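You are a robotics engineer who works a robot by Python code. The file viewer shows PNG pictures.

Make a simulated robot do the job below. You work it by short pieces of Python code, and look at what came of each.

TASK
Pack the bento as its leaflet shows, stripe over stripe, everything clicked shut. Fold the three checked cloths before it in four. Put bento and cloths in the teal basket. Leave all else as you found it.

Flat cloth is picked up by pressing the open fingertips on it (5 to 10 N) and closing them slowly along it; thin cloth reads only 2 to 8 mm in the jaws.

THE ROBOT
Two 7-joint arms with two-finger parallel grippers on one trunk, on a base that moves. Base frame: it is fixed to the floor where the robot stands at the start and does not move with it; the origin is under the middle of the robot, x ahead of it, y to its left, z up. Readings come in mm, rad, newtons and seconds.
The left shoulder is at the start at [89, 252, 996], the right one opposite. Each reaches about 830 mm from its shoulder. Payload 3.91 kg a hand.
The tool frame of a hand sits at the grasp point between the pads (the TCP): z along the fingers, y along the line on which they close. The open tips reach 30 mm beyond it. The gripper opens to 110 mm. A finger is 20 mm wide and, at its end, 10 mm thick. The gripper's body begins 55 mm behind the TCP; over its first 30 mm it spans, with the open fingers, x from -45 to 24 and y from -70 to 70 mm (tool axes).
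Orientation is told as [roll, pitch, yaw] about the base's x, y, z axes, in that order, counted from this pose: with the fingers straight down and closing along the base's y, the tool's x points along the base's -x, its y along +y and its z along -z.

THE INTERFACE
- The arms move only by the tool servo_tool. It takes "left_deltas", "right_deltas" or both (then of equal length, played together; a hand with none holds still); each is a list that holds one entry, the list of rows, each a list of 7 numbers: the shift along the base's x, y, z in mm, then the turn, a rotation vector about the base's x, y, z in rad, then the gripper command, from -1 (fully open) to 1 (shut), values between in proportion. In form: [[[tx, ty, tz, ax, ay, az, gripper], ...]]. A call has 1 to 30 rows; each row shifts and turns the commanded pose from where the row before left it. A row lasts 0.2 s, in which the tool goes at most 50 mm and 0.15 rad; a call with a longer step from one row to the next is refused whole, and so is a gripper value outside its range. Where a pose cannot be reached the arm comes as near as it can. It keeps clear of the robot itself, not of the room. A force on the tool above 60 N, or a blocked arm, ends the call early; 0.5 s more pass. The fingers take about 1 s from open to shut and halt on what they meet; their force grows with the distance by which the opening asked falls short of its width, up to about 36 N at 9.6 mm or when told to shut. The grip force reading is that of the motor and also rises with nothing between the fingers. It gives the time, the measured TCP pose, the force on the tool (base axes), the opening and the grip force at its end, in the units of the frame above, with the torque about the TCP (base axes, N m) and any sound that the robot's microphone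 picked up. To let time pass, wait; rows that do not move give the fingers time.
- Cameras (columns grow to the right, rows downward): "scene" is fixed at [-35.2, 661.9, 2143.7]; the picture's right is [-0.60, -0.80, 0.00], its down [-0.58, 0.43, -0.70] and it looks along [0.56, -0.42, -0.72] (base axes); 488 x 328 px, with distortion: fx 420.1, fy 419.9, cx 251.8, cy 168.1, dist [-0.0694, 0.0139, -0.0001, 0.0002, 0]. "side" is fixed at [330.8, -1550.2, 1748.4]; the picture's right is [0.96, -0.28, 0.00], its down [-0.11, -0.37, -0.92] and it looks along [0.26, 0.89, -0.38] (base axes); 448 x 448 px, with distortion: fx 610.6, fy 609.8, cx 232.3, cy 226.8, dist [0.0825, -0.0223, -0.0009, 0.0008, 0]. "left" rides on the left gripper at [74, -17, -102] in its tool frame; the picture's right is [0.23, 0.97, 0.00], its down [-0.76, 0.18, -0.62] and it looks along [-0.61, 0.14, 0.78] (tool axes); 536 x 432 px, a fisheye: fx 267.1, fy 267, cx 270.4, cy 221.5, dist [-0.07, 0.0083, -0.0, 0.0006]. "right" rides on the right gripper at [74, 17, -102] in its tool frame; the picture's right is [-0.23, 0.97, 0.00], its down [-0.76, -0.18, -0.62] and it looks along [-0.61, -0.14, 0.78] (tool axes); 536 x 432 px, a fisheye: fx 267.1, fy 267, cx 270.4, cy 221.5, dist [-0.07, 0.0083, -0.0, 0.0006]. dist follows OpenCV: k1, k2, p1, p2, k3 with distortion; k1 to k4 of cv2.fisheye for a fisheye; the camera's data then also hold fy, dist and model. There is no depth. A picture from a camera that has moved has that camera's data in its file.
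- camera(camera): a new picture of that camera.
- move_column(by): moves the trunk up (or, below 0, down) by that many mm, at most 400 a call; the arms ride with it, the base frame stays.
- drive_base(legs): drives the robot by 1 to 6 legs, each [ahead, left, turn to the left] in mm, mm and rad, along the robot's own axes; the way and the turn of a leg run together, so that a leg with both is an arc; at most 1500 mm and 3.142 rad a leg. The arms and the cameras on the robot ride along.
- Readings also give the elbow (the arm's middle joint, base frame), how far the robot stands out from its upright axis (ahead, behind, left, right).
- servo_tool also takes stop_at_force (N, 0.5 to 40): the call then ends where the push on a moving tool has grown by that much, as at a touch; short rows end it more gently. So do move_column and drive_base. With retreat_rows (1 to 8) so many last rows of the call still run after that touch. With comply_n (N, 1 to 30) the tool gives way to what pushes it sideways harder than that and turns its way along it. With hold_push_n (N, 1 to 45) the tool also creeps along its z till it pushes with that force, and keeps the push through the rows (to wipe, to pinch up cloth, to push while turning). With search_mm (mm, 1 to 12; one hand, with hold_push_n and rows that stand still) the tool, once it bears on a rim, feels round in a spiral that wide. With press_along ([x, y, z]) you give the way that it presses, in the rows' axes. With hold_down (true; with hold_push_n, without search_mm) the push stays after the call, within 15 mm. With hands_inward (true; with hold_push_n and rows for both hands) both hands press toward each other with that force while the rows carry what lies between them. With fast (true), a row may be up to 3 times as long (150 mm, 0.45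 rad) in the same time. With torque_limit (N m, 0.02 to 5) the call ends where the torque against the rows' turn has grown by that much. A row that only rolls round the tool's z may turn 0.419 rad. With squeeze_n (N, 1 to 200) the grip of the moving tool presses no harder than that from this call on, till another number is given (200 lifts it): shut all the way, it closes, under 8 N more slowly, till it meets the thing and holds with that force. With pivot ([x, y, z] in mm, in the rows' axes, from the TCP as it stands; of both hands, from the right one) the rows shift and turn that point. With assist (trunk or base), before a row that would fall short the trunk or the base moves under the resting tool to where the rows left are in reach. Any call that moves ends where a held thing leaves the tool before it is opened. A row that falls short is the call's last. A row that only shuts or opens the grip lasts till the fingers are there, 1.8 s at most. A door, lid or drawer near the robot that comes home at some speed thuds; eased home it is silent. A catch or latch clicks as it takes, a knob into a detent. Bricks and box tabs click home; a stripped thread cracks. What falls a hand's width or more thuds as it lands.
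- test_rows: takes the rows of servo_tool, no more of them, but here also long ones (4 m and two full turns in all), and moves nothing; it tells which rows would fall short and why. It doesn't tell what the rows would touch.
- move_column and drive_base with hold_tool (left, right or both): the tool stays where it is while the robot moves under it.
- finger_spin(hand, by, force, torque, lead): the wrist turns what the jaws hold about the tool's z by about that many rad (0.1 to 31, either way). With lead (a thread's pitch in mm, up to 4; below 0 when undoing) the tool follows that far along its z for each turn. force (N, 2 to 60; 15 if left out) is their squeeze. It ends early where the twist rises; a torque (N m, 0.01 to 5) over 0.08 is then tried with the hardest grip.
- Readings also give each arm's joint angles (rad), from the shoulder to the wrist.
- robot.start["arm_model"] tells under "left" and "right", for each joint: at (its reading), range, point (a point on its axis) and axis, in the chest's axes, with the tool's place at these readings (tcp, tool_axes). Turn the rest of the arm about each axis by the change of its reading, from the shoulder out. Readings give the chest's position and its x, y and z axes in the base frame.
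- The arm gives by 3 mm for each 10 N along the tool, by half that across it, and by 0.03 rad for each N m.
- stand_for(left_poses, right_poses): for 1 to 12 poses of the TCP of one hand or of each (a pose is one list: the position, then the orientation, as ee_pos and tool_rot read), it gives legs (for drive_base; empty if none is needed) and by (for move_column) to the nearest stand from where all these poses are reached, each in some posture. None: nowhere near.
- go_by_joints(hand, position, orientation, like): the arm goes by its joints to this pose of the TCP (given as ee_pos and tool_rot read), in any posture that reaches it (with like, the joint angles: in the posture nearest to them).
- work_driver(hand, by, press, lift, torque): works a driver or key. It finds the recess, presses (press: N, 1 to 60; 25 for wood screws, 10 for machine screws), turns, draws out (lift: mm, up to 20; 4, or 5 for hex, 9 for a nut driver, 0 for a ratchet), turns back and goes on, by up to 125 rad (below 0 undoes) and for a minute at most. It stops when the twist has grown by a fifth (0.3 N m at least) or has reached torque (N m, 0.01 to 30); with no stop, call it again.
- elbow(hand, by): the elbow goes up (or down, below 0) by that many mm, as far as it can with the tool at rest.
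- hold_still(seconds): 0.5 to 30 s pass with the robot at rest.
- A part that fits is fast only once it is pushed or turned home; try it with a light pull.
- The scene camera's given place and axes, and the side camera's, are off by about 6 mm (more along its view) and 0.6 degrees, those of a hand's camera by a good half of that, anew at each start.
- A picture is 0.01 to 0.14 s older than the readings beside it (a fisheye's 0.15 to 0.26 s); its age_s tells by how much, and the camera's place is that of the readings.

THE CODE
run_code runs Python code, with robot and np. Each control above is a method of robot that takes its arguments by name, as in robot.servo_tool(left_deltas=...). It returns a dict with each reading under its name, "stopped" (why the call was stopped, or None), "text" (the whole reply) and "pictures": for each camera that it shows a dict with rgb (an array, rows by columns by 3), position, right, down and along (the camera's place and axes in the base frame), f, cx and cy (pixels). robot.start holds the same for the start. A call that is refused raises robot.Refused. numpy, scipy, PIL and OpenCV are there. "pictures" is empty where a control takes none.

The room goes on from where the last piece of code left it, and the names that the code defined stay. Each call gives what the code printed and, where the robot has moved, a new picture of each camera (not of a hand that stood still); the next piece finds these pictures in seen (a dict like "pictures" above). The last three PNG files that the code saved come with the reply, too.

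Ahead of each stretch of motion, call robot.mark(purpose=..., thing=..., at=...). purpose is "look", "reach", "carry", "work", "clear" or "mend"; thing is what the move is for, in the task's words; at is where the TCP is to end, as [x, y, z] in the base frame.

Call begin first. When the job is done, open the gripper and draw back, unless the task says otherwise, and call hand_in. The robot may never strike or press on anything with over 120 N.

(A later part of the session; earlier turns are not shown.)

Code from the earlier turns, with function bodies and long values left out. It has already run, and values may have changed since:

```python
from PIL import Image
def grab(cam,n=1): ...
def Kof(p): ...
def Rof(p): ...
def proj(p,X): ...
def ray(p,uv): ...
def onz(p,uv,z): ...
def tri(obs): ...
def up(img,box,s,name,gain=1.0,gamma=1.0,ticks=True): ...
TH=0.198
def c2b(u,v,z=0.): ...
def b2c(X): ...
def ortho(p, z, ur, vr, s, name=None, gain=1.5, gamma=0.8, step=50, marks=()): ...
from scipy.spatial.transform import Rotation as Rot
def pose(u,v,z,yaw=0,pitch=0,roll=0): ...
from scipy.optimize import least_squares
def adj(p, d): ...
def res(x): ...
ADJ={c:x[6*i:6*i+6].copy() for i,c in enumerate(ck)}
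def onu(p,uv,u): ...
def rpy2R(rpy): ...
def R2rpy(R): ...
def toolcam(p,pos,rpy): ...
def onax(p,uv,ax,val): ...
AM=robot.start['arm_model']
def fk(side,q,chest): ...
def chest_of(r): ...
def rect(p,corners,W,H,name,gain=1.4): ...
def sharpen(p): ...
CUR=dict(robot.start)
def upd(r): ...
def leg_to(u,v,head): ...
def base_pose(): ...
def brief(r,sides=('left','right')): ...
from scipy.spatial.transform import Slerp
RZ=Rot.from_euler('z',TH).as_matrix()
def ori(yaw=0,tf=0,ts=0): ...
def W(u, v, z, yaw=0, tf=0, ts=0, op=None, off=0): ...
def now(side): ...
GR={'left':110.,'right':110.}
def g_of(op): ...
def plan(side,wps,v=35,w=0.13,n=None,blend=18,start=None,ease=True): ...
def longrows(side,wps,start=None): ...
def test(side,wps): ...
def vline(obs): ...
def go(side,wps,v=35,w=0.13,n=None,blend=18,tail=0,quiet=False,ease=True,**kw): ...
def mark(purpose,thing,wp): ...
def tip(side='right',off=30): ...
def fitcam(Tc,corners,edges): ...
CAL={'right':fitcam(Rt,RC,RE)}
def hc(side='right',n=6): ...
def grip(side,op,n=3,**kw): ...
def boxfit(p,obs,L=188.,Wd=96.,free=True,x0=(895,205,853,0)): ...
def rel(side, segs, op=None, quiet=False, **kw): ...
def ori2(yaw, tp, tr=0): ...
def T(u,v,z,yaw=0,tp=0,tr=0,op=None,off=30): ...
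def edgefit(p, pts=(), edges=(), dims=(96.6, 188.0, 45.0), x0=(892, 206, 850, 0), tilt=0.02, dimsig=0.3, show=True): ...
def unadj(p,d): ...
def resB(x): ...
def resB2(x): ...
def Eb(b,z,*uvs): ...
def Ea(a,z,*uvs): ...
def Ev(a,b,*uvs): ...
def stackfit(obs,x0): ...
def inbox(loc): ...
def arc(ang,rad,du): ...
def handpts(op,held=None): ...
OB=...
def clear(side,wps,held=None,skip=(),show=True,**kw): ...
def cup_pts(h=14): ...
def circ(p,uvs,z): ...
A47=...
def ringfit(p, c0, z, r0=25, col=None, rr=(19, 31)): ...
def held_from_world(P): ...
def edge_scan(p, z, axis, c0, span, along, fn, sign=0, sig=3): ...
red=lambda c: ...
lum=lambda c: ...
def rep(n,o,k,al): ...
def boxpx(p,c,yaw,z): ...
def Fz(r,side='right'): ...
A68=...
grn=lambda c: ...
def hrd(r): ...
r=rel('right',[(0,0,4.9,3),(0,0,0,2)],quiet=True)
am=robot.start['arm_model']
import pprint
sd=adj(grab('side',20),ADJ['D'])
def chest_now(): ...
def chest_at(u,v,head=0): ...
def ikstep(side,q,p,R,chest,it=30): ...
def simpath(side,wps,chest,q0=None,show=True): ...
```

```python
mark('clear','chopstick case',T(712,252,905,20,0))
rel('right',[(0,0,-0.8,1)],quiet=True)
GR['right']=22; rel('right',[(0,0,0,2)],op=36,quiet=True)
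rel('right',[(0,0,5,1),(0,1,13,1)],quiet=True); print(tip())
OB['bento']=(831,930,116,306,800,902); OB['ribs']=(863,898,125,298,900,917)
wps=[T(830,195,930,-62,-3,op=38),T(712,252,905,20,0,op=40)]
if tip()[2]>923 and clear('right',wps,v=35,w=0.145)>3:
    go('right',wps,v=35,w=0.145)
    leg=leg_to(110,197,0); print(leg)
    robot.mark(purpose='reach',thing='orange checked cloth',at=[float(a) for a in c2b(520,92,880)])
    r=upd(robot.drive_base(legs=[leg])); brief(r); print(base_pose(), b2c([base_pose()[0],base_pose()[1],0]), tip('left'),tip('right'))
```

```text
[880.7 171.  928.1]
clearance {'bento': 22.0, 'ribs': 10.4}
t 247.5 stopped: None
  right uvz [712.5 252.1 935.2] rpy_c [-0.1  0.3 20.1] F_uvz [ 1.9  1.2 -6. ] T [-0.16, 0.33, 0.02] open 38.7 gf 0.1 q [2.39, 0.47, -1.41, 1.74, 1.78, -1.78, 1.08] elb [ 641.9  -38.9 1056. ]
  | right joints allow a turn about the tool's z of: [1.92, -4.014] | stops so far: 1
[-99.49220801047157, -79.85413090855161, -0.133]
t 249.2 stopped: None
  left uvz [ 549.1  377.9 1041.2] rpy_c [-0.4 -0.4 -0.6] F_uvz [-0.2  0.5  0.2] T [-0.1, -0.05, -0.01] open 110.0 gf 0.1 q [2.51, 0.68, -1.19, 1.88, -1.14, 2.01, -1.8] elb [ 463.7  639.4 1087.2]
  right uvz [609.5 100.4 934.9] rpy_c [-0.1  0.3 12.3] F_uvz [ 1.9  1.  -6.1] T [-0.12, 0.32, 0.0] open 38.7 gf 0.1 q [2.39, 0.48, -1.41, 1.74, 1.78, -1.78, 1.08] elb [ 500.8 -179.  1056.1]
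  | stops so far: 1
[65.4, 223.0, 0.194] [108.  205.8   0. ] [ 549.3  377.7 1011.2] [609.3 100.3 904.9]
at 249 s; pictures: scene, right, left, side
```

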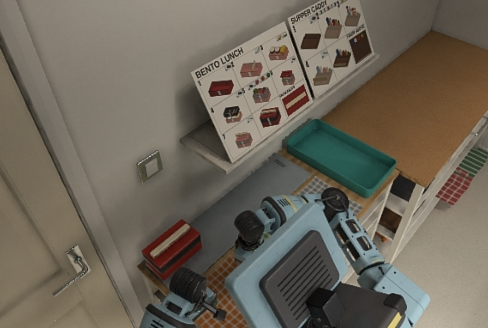

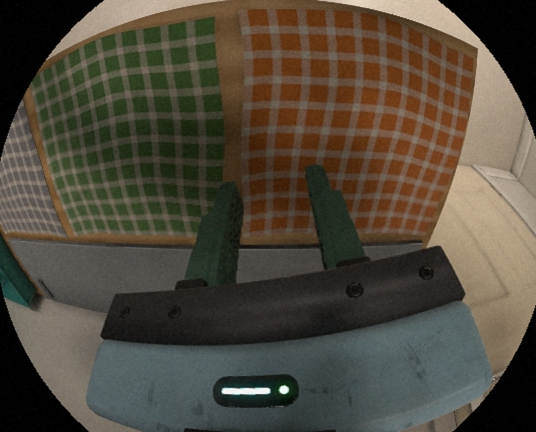

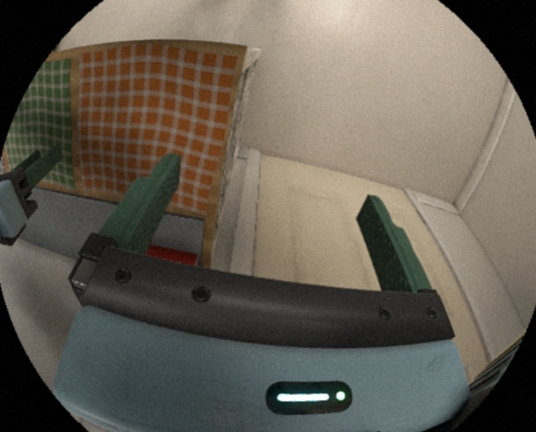

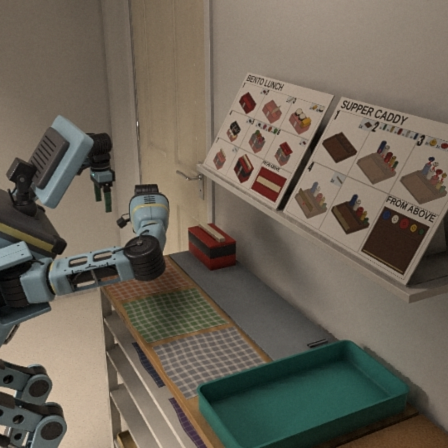

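```python
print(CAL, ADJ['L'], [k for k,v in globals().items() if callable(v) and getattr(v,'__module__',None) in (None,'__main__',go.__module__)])
CAL.setdefault('left',np.array(ADJ['L']))
C0=hc('right',8); C0L=hc('left',8)
print(C0.get('age_s'),b2c(C0['position']),b2c(C0L['position']))
ortho(C0,806,(460,790),(20,350),3,'C01.png',1.6,0.8,step=20)
ortho(C0L,806,(460,790),(20,350),3,'C02.png',1.4,0.8,step=20)
p0,R0=now('left')
for y in(-55,55):
    for x in(10,-10): print(y,x,proj(C0L,[p0+R0@np.array([x,y,30])]))
up(C0L['rgb'],(130,130,420,260),3.6,'C03.png',1.4,0.8)
```

```text
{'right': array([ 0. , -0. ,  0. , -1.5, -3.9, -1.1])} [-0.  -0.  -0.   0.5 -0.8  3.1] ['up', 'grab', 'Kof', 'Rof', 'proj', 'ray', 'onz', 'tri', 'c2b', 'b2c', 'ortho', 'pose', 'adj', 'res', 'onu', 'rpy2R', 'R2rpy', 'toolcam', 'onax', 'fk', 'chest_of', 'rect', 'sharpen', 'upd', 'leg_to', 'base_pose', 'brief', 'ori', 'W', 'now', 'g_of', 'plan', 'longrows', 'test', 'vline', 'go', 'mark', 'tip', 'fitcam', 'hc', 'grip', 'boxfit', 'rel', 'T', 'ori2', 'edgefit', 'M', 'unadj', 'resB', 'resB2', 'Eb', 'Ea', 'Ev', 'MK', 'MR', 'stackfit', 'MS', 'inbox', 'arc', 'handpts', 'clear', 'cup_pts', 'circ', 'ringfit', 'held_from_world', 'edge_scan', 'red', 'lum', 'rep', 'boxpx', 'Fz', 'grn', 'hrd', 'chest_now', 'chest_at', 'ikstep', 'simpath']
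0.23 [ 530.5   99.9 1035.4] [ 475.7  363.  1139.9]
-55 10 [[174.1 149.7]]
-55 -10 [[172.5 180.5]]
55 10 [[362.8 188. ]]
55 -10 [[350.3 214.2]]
at 249 s; pictures: C01.png, C02.png, C03.png
```

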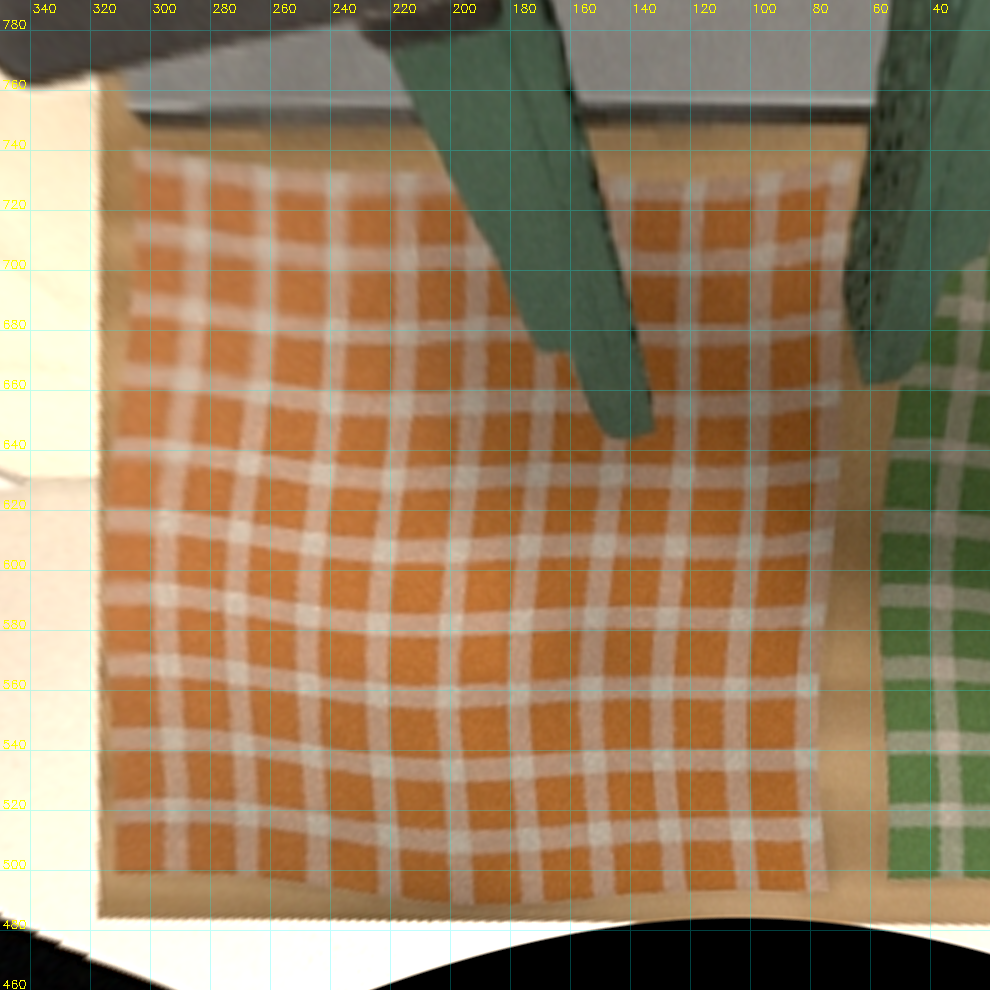

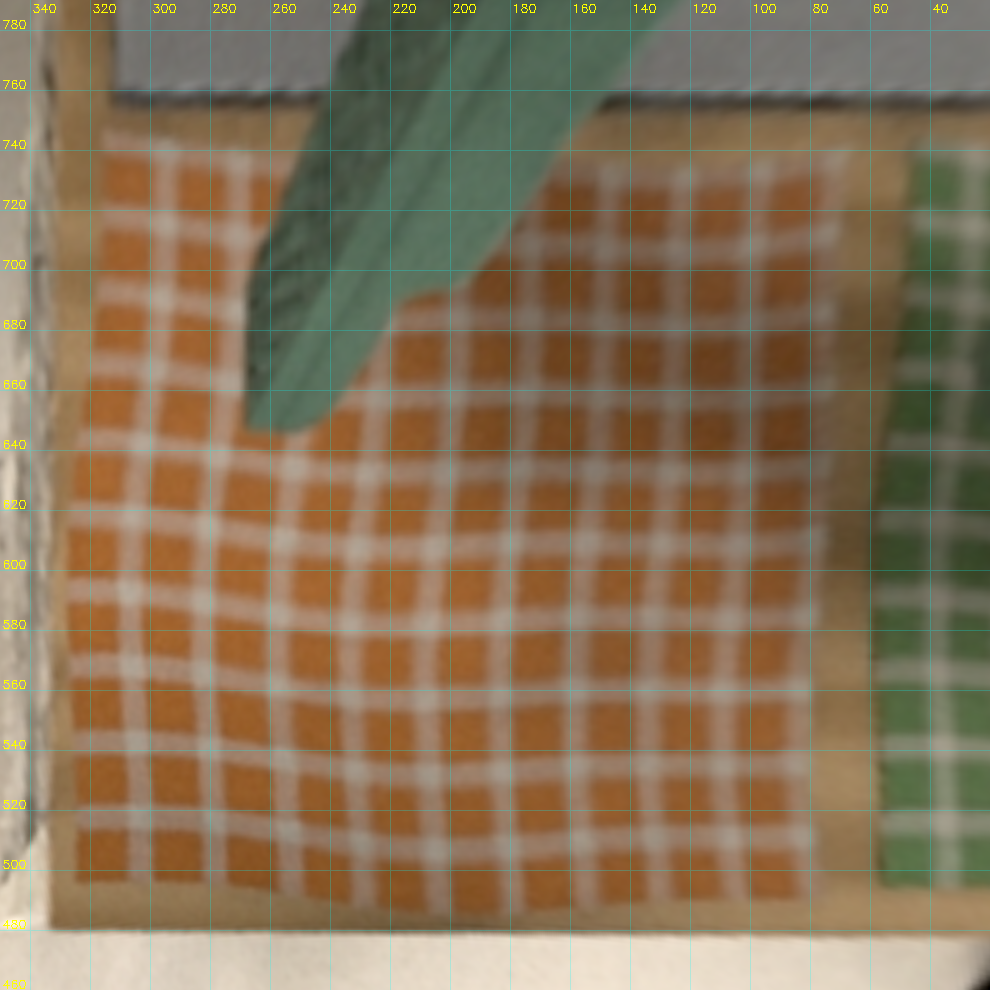

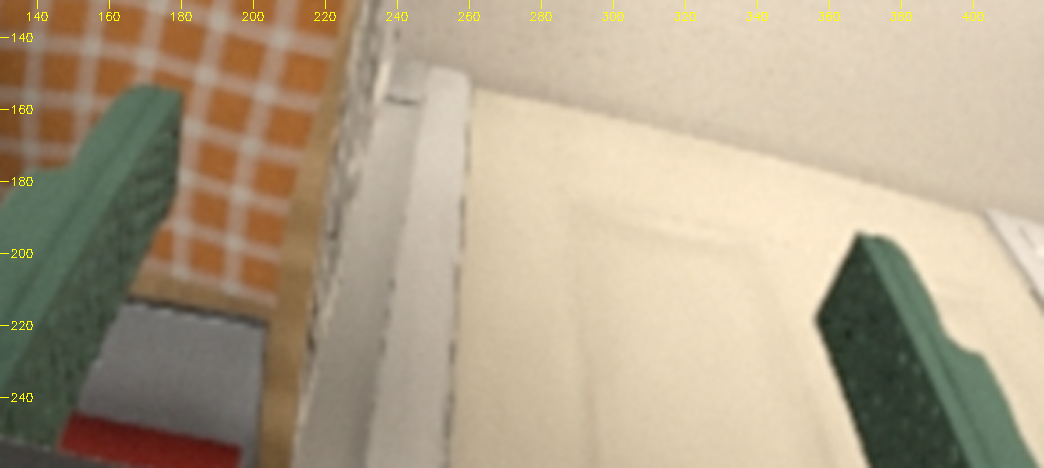

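```python
raw=grab('left',4); p0,R0=now('left')
obs={(-55,10):(180,155.5),(-55,-10):(177.5,186),(55,10):(368,194.5),(55,-10):(356.5,218)}
def rsL(t):
    q=adj(raw,np.r_[ADJ['L'][:3],t]); return np.concatenate([proj(q,[p0+R0@np.array([x,y,30])])[0]-uv for (y,x),uv in obs.items()])
s=least_squares(rsL,np.zeros(3)); print(s.x,s.fun,np.degrees(ADJ['L'][:3]),np.degrees(CAL['right'][:3]))
CAL['left']=np.r_[ADJ['L'][:3],s.x]
def go2(wl,wr,v=35,w=0.13,blend=18,tail=0,ease=True,n=None,quiet=False,**kw):
    if n is None: n=max(len(plan('left',wl,v,w,None,blend,ease=ease)[0]),len(plan('right',wr,v,w,None,blend,ease=ease)[0]))
    L,gl,_=plan('left',wl,v,w,n,blend,ease=ease); Rr,gr,_=plan('right',wr,v,w,n,blend,ease=ease)
    L+=[[0.]*6+[L[-1][6]]]*tail; Rr+=[[0.]*6+[Rr[-1][6]]]*tail
    nch=int(np.ceil(len(L)/30)); sz=int(np.ceil(len(L)/nch))
    for i in range(0,len(L),sz):
        r=upd(robot.servo_tool(left_deltas=[L[i:i+sz]],right_deltas=[Rr[i:i+sz]],**kw))
        if r['stopped']: break
    GR['left']=gl; GR['right']=gr
    if not quiet: brief(r); print('  tips',tip('left'),tip('right'))
    return r
def rows_of(side,segs):
    # segs: (du,dv,dz,n,opening at the end[,rotdeg])
    rows=[]; g=GR[side]
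    for s in segs:
        n=s[3]; d=c2b(*s[:3])/n; a=RZ@np.radians(s[5])/n if len(s)>5 else np.zeros(3); g1=g if s[4] is None else s[4]
        rows+=[[float(t) for t in np.r_[d,a,g_of(g+(g1-g)*(i+1)/n)]] for i in range(n)]; g=g1
    return rows,g
def mv(left=None,right=None,quiet=False,**kw):
    a={};G={}
    for s,sg in(('left',left),('right',right)):
        if sg is not None: rows,G[s]=rows_of(s,sg); a[s+'_deltas']=[rows]
    r=upd(robot.servo_tool(**a,**kw)); GR.update(G)
    if not quiet:
        print('t',r['time_s'],r['stopped'],hrd(r))
        for s in G: print('  ',s,'tip',tip(s),'F',b2c(r[s+'_force']),'T',np.round(b2c(r[s+'_ft_torque']),2).tolist(),'open',r[s+'_opening'],'gf',r[s+'_grip_force'])
    return r
wl=[T(540,340,930,45,0,op=70),T(523,305,835,90,0,op=36)]; wr=[T(560,93,875,50,0,op=38),T(517,90,835,90,0,op=36)]
print(robot.test_rows(left_deltas=[longrows('left',wl+[T(523,305,803,90),T(620,300,880,90),T(715,296,808,90)])],right_deltas=[longrows('right',wr+[T(517,90,803,90),T(620,88,880,90),T(712,84,808,90)])])['text'])
```

```text
[-3.1 -4.1  3. ] [-0.2 -0.5  0.5 -0.1  0.4 -0.8 -0.9  1.5] [-0.1 -0.1 -0.1] [ 0.4 -0.3  0.1]
every row is in reach
at 249 s; pictures: scene, side
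```

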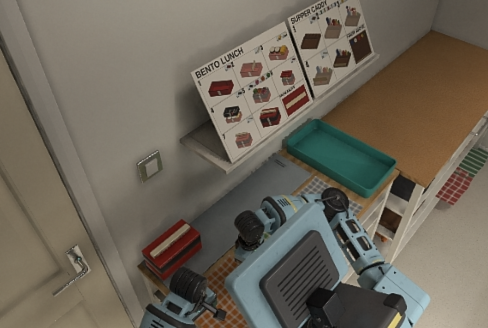

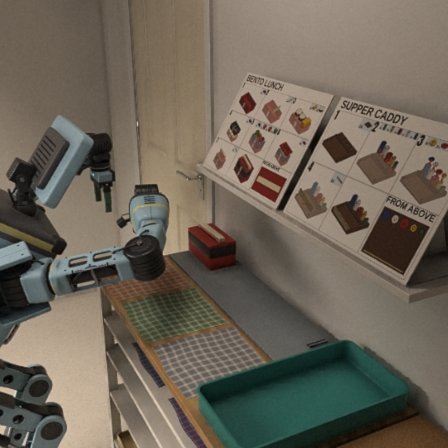

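```python
wl=[T(540,335,925,48,0,op=66),T(522,305,828,90,0,op=36)]; wr=[T(560,93,872,52,0,op=38),T(517,90,828,90,0,op=36)]
mark('reach','orange checked cloth',T(517,90,805,90,0))
go2(wl,wr,v=35,w=0.14,tail=2)
def look2(ur,vl,vr,z=805,s=6,name='C',gain=1.6):
    global PL,PR
    PL=hc('left',6); PR=hc('right',6)
    a=ortho(PL,z,ur,vl,s,None,gain,0.8,step=10); b=ortho(PR,z,ur,vr,s,None,gain,0.8,step=10)
    Image.fromarray(np.hstack([a,b])).save(name)
look2((470,590),(255,345),(45,135),805,6,'C04.png')
```

```text
t 252.2 stopped: None
  left uvz [521.9 305.4 857.1] rpy_c [ 0.1  0.  90.2] F_uvz [-1.2  2.4  2.6] T [-0.35, -0.2, -0.01] open 35.1 gf 0.1 q [2.47, 0.59, -1.68, 2.15, -1.36, 1.49, -0.02] elb [ 487.8  611.1 1067. ]
  right uvz [516.9  90.4 858.2] rpy_c [-0.1  0.  90. ] F_uvz [  3.2   1.6 -10.1] T [-0.17, 0.52, 0.03] open 35.9 gf 0.0 q [2.2, 0.59, -1.39, 2.17, 1.67, -1.72, 0.01] elb [ 489.6 -213.5 1000. ]
  | left joints allow a turn about the tool's z of: [2.967, -3.142] | right joints allow a turn about the tool's z of: [2.967, -2.967] | stops so far: 1
  tips [521.8 305.4 827.1] [516.9  90.4 828.2]
at 252 s; pictures: scene, right, left, side, C04.png
```

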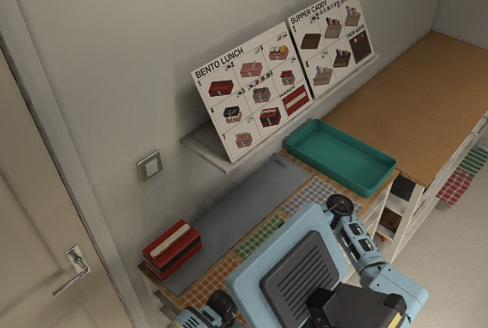

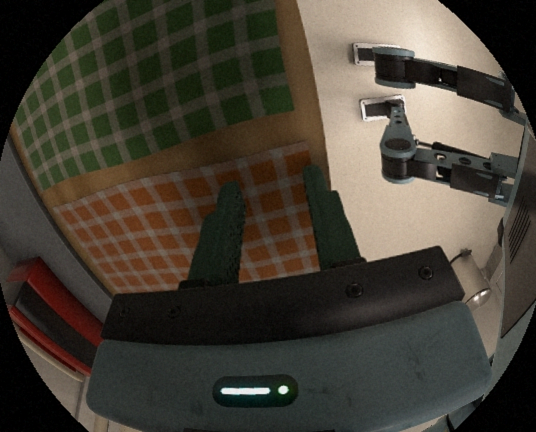

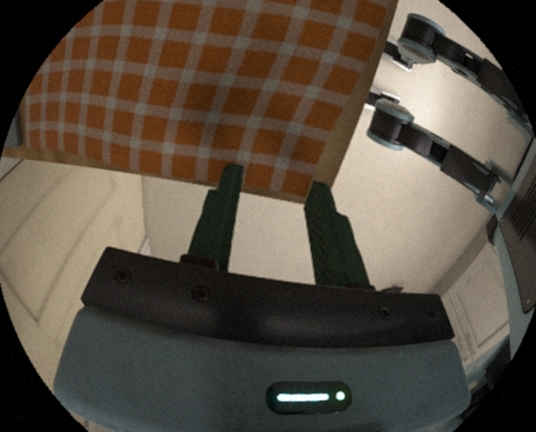

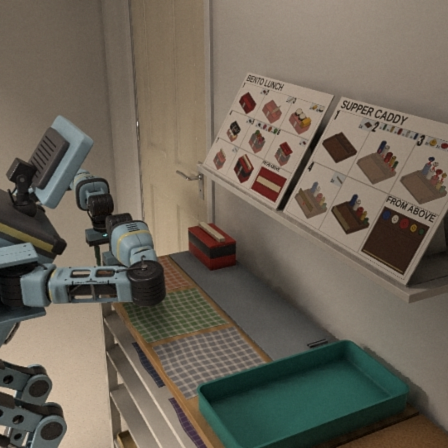

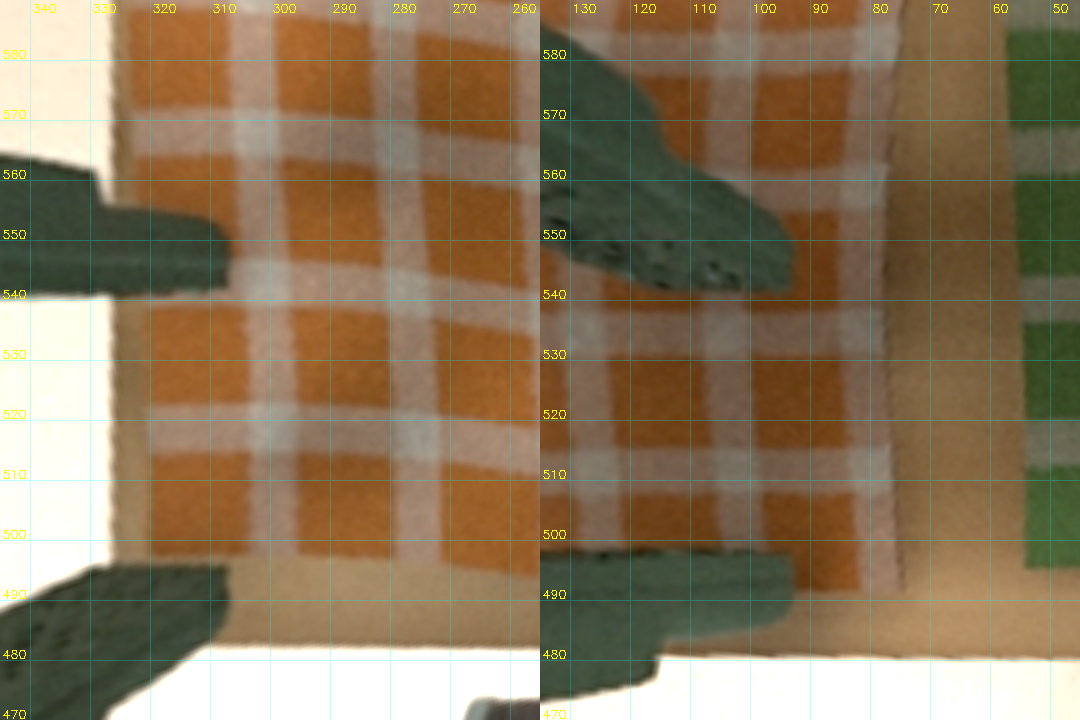

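```python
r=mv([(-0.8,-0.4,-14,2,None),(0,0,-12,5,None)],[(-1.3,0.6,-15,2,None),(0,0,-12,5,None)],stop_at_force=3)
r=mv([(0,0,0,4,None)],[(0,0,0,4,None)],hold_push_n=7,hold_down=False)
look2((470,590),(255,345),(45,135),805,6,'C05.png')
```

```text
t 254.4 stopped in row 7 (left hand): the force on the tool changed by as much as was asked; the commanded pose now lies on the row's line, as far along as the tool got []
   left tip [521.2 304.5 805.1] F [-0.  -0.1  1. ] T [0.04, -0.04, -0.01] open 35.1 gf 0.1
   right tip [515.1  91.  803.9] F [-0.2  0.4  0.1] T [-0.04, -0.01, 0.0] open 35.9 gf 0.1
t 255.3 None []
   left tip [521.2 304.5 804.7] F [-0.1  0.6  7.4] T [0.04, -0.08, -0.01] open 35.1 gf 0.1
   right tip [515.7  90.3 800.2] F [-0.5 -0.3  7.2] T [-0.06, -0.05, -0.01] open 35.9 gf 0.1
at 255 s; pictures: scene, right, left, side, C05.png
```

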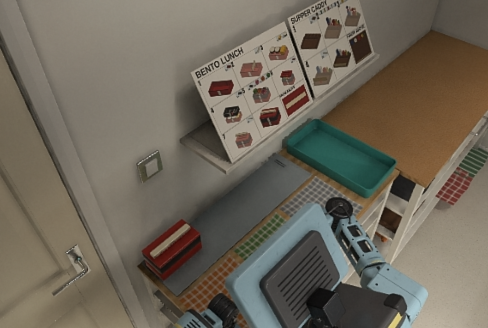

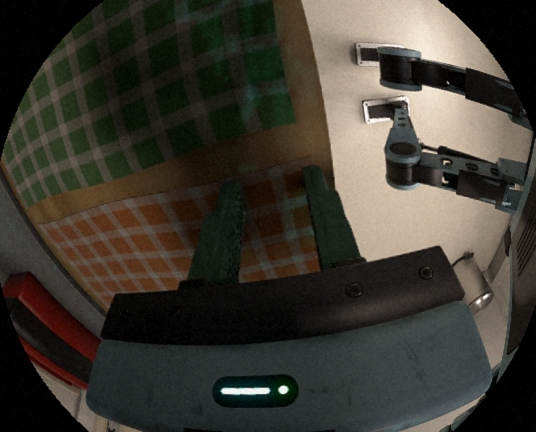

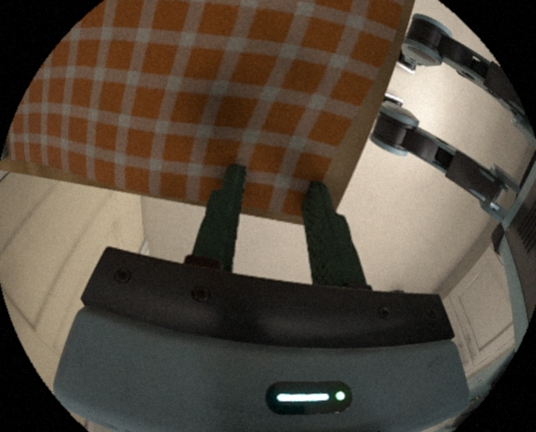

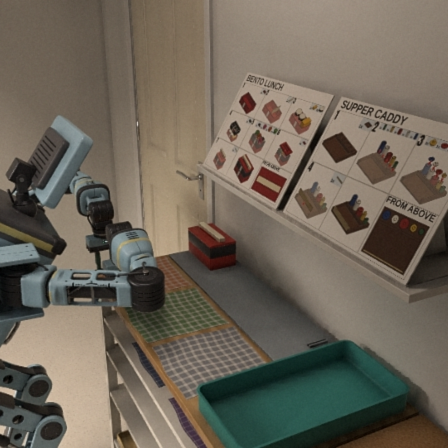

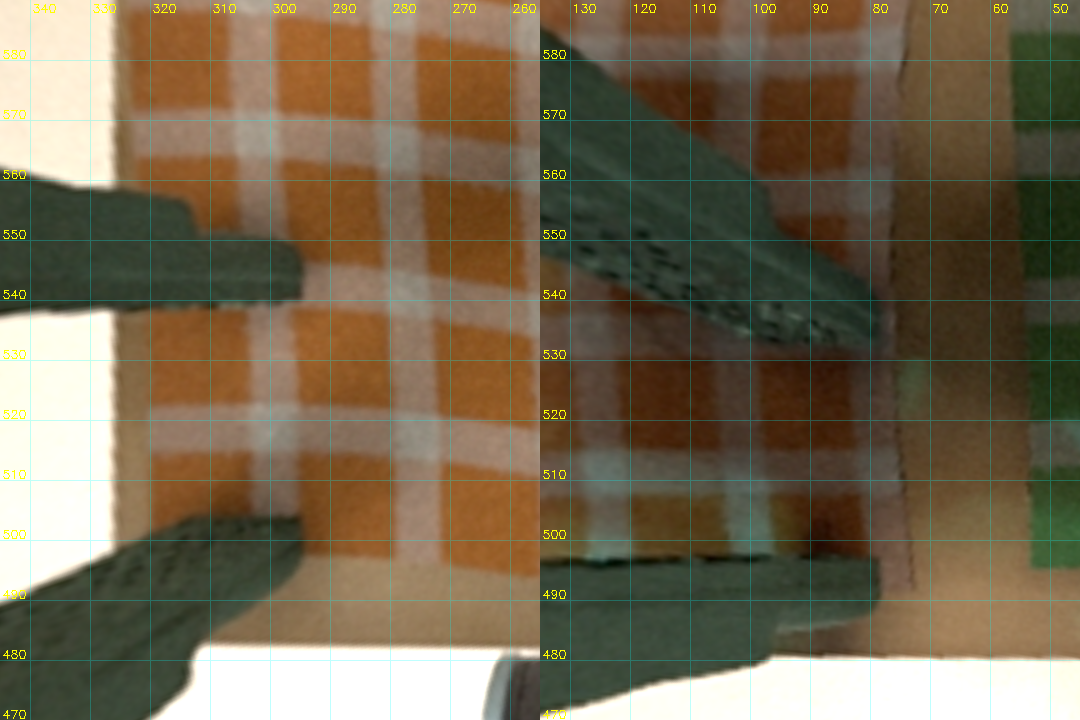

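```python
mark('work','orange checked cloth',T(700,88,810,90,0))
r=mv([(16,0,0,9,0),(0,0,0,2,0)],[(16,0,0,9,0),(0,0,0,2,0)],hold_push_n=7,squeeze_n=200)
look2((470,590),(255,345),(45,135),805,6,'C06.png')
up(PR['rgb'],(180,100,380,280),5,'C07.png',2.2,0.8)
up(PL['rgb'],(180,100,380,280),5,'C08.png',2.2,0.8)
```

```text
t 257.8 None []
   left tip [535.2 304.2 804.9] F [-2.4  0.4  6.6] T [0.02, 0.06, 0.0] open 3.1 gf 3.7
   right tip [530.3  91.  800.1] F [-2.6 -0.2  6.6] T [-0.01, 0.01, -0.01] open 3.1 gf 5.0
at 258 s; pictures: scene, right, left, side, C06.png, C07.png, C08.png
```

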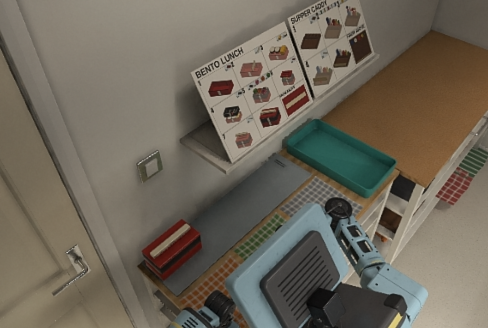

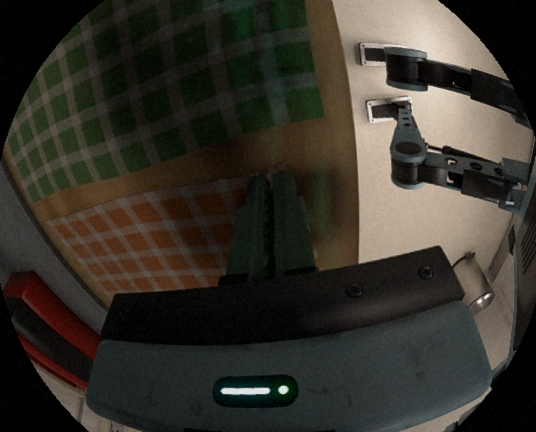

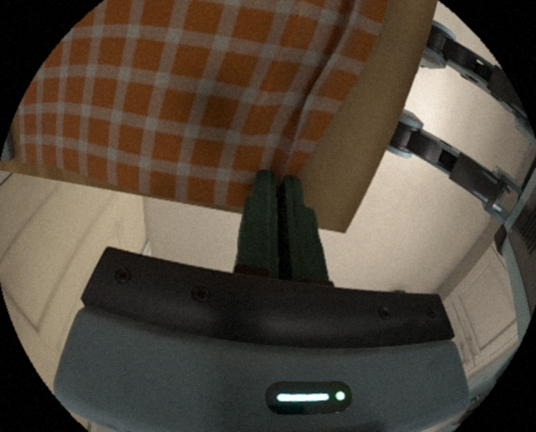

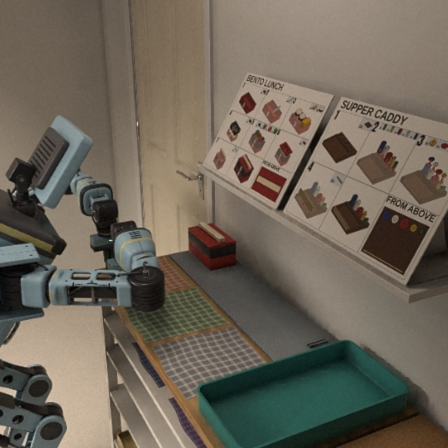

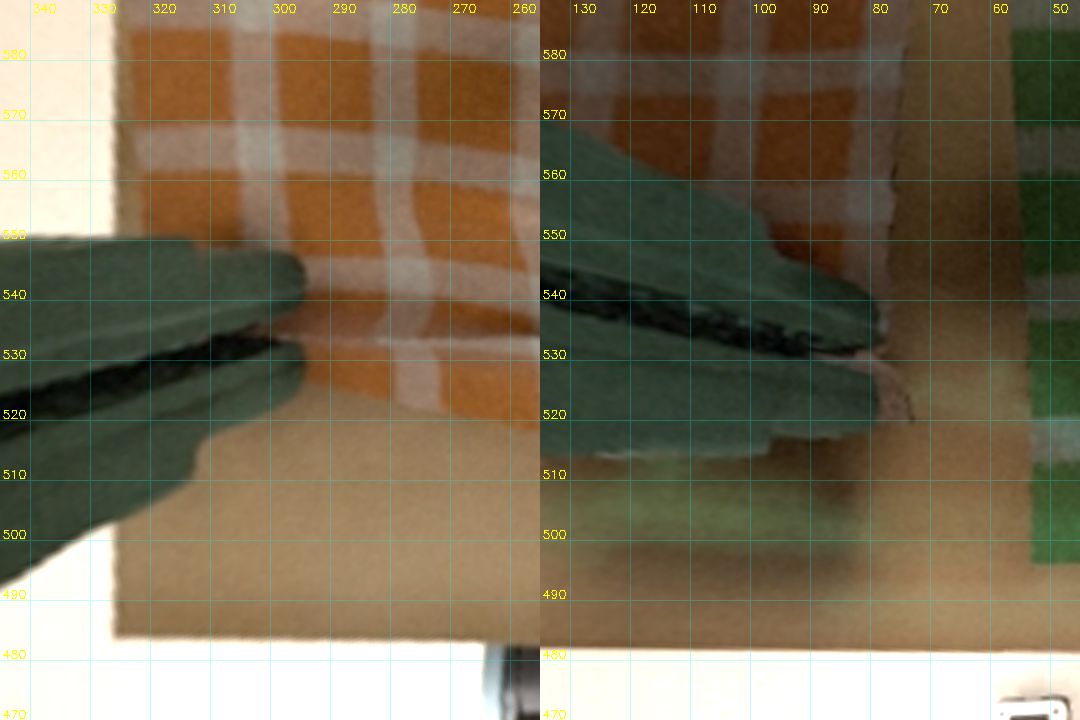

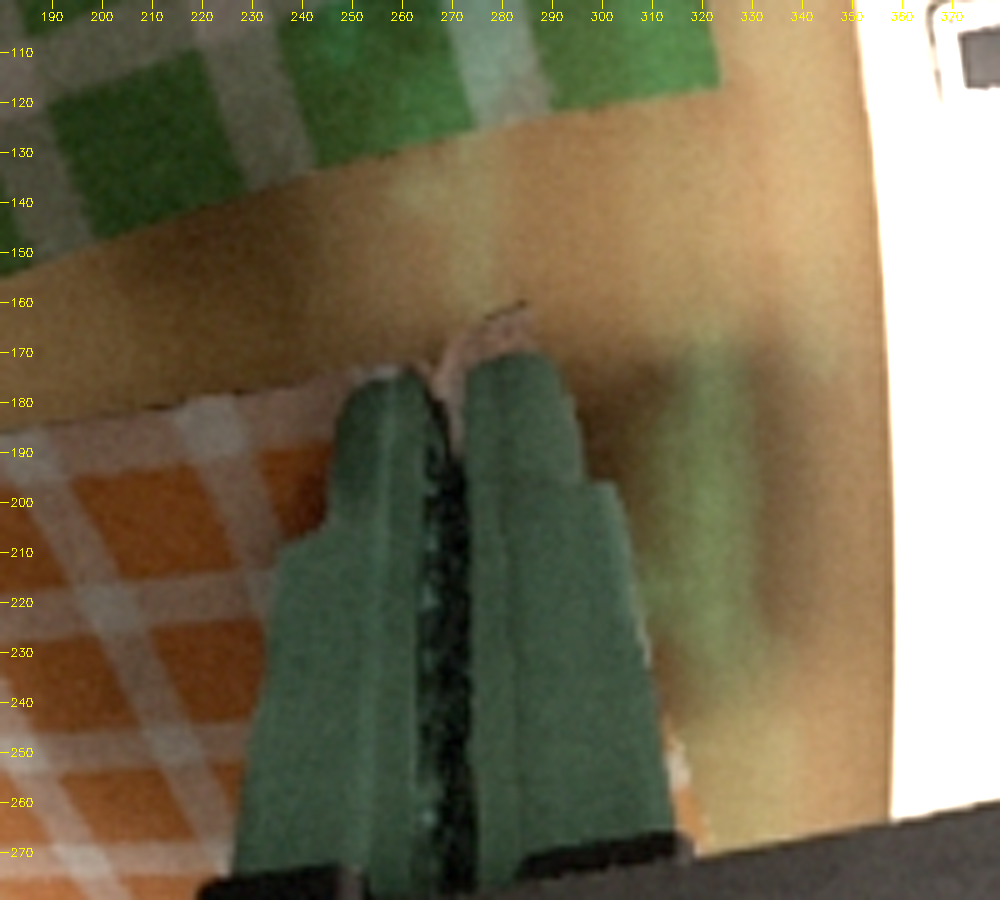

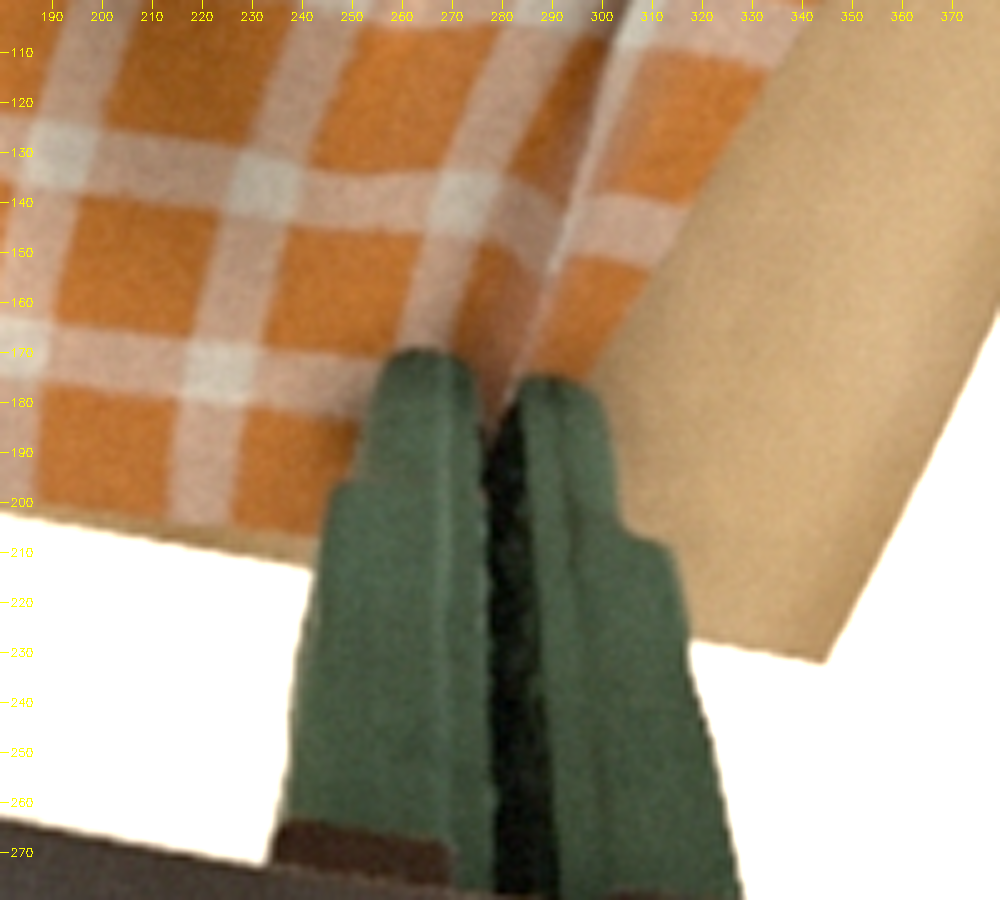

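```python
def foldpath(side,du,dv,H,zend,yaw,tp=0,dz0=2.5):
    t=tip(side); P=[(0.02,0.2),(0.14,0.55),(0.33,0.92),(0.5,1.0),(0.68,0.86),(0.86,0.5)]
    w=[T(t[0]+du*f,t[1]+dv*f,t[2]+dz0+H*h,yaw,tp,op=0) for f,h in P]
    return w+[T(t[0]+du,t[1]+dv,t[2]+dz0+zend,yaw,tp,op=0)]
mv([(0,0,0,1,0)],[(0,0,0,1,0)])
go2(foldpath('left',162,-4,64,14,90),foldpath('right',162,-5,64,14,90),v=16,blend=8,tail=2)
look2((600,780),(240,345),(45,150),806,5,'C09.png')
sd=adj(grab('side',10),ADJ['D']); up(sd['rgb'],(90,230,210,320),9,'C10.png',1.3,0.8)
sc=adj(grab('scene',10),ADJ['S']); up(sc['rgb'],(140,225,270,328),8,'C11.png',1.3,0.8)
```

```text
t 258.0 None []
   left tip [535.3 304.1 804.9] F [-2.5  0.3  7.1] T [0.04, 0.04, 0.0] open 3.1 gf 4.0
   right tip [530.4  91.  800.1] F [-2.6  0.1  6.6] T [-0.05, 0.01, -0.01] open 3.1 gf 5.3
t 261.5 stopped: None
  left uvz [698.7 299.9 848.1] rpy_c [ 0.   0.1 89.7] F_uvz [-0.1 -0.3  0.2] T [-0.03, 0.02, 0.01] open 2.3 gf 35.9 q [2.37, 0.39, -1.69, 1.44, -1.41, 1.54, -0.54] elb [ 518.5  551.1 1044. ]
  right uvz [693.7  85.7 843.7] rpy_c [ 0.6  0.2 90.1] F_uvz [-0.2  0.5  0. ] T [-0.01, -0.01, 0.0] open 2.9 gf 4.5 q [2.18, 0.41, -1.42, 1.46, 1.54, -1.72, -0.54] elb [ 513.6 -159.   991.9]
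  | left joints allow a turn about the tool's z of: [2.443, -3.84] | right joints allow a turn about the tool's z of: [3.491, -2.443] | stops so far: 1
  tips [698.7 299.8 818.1] [693.4  85.6 813.7]
at 262 s; pictures: scene, right, left, side, C09.png, C10.png, C11.png
```

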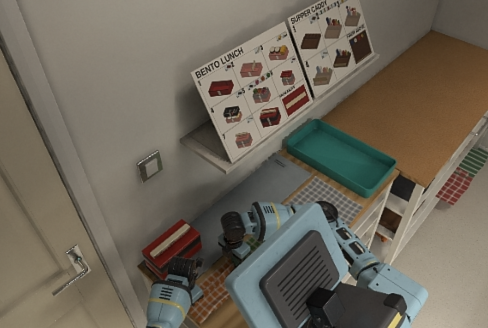

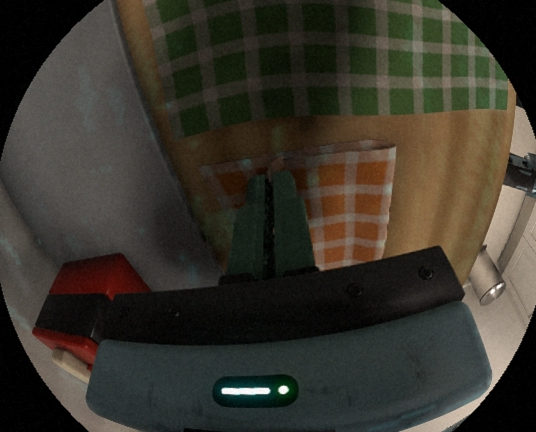

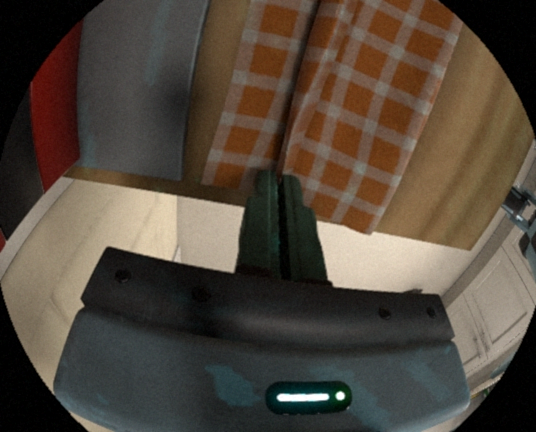

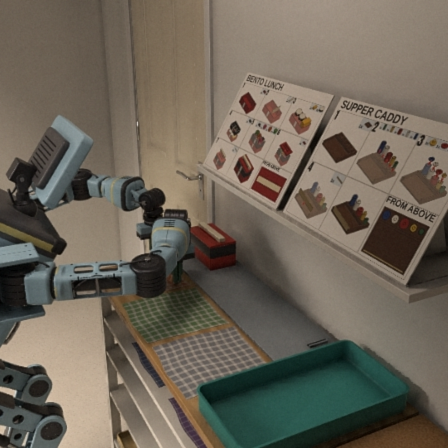

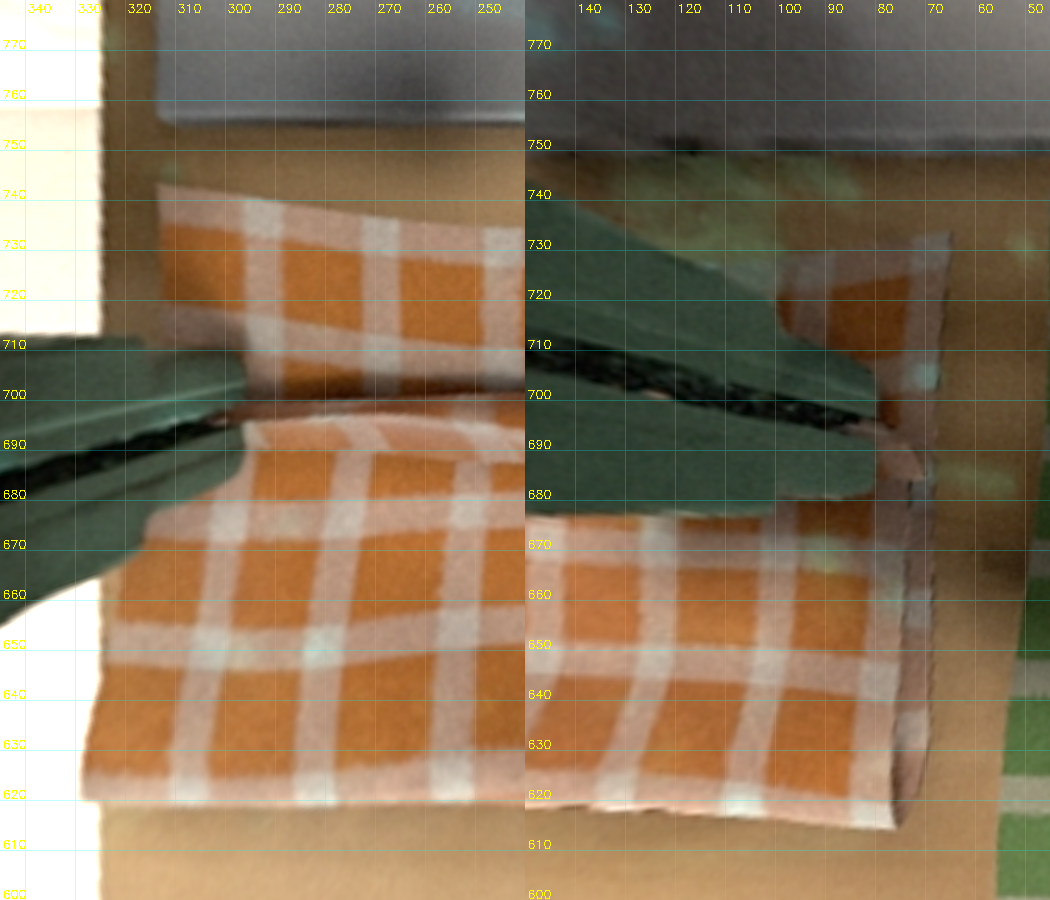

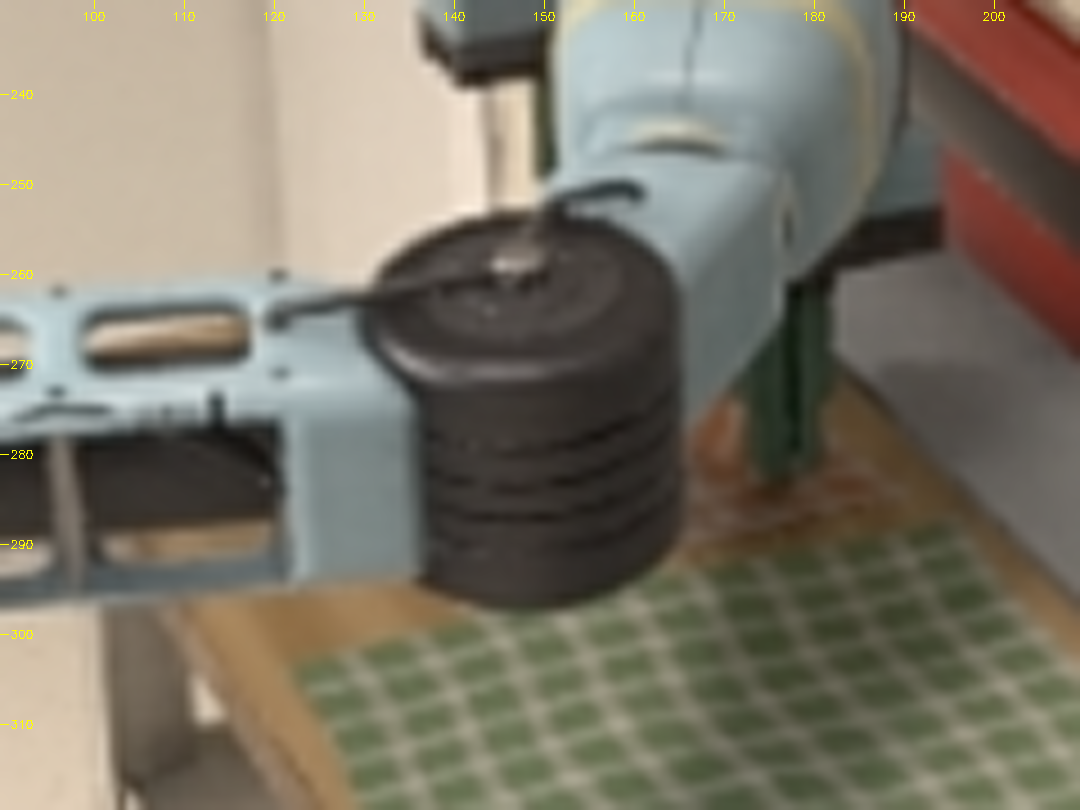

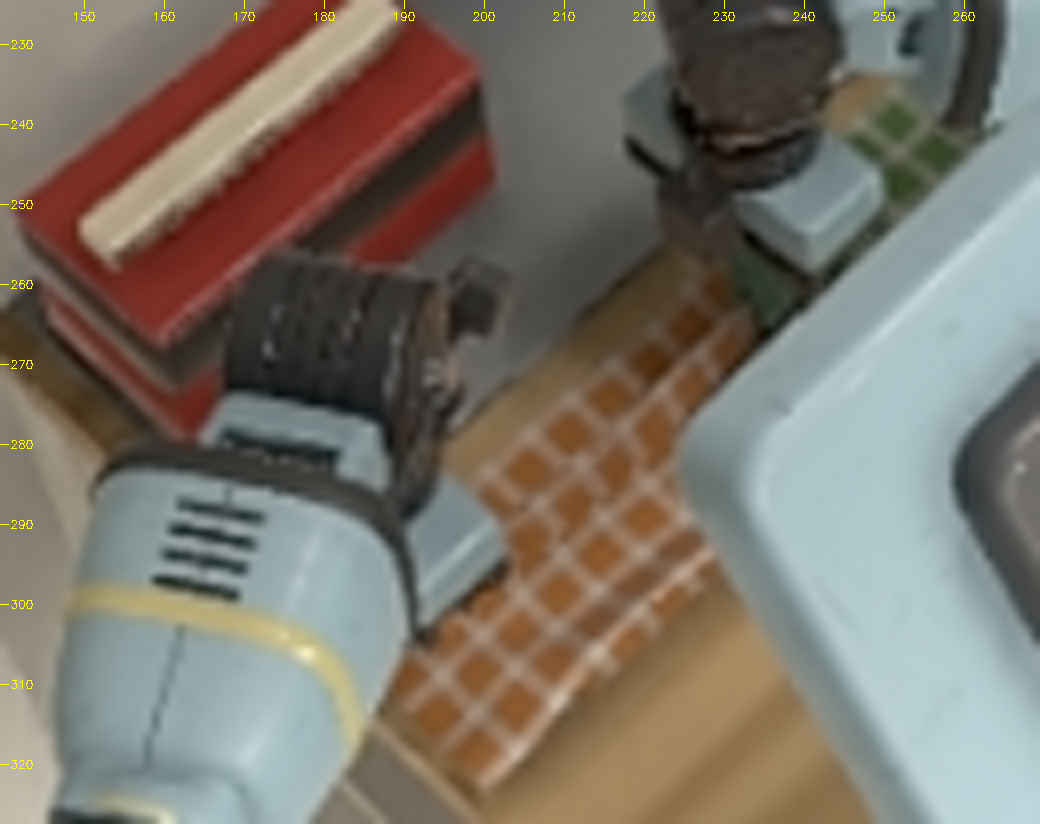

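```python
PL=hc('left',12); up(PL['rgb'],(190,0,420,240),4.5,'C12.png',1.8,0.8)
PR=hc('right',12); up(PR['rgb'],(190,120,410,290),5,'C13.png',2.2,0.8)
```

```text
at 262 s; pictures: C12.png, C13.png
```

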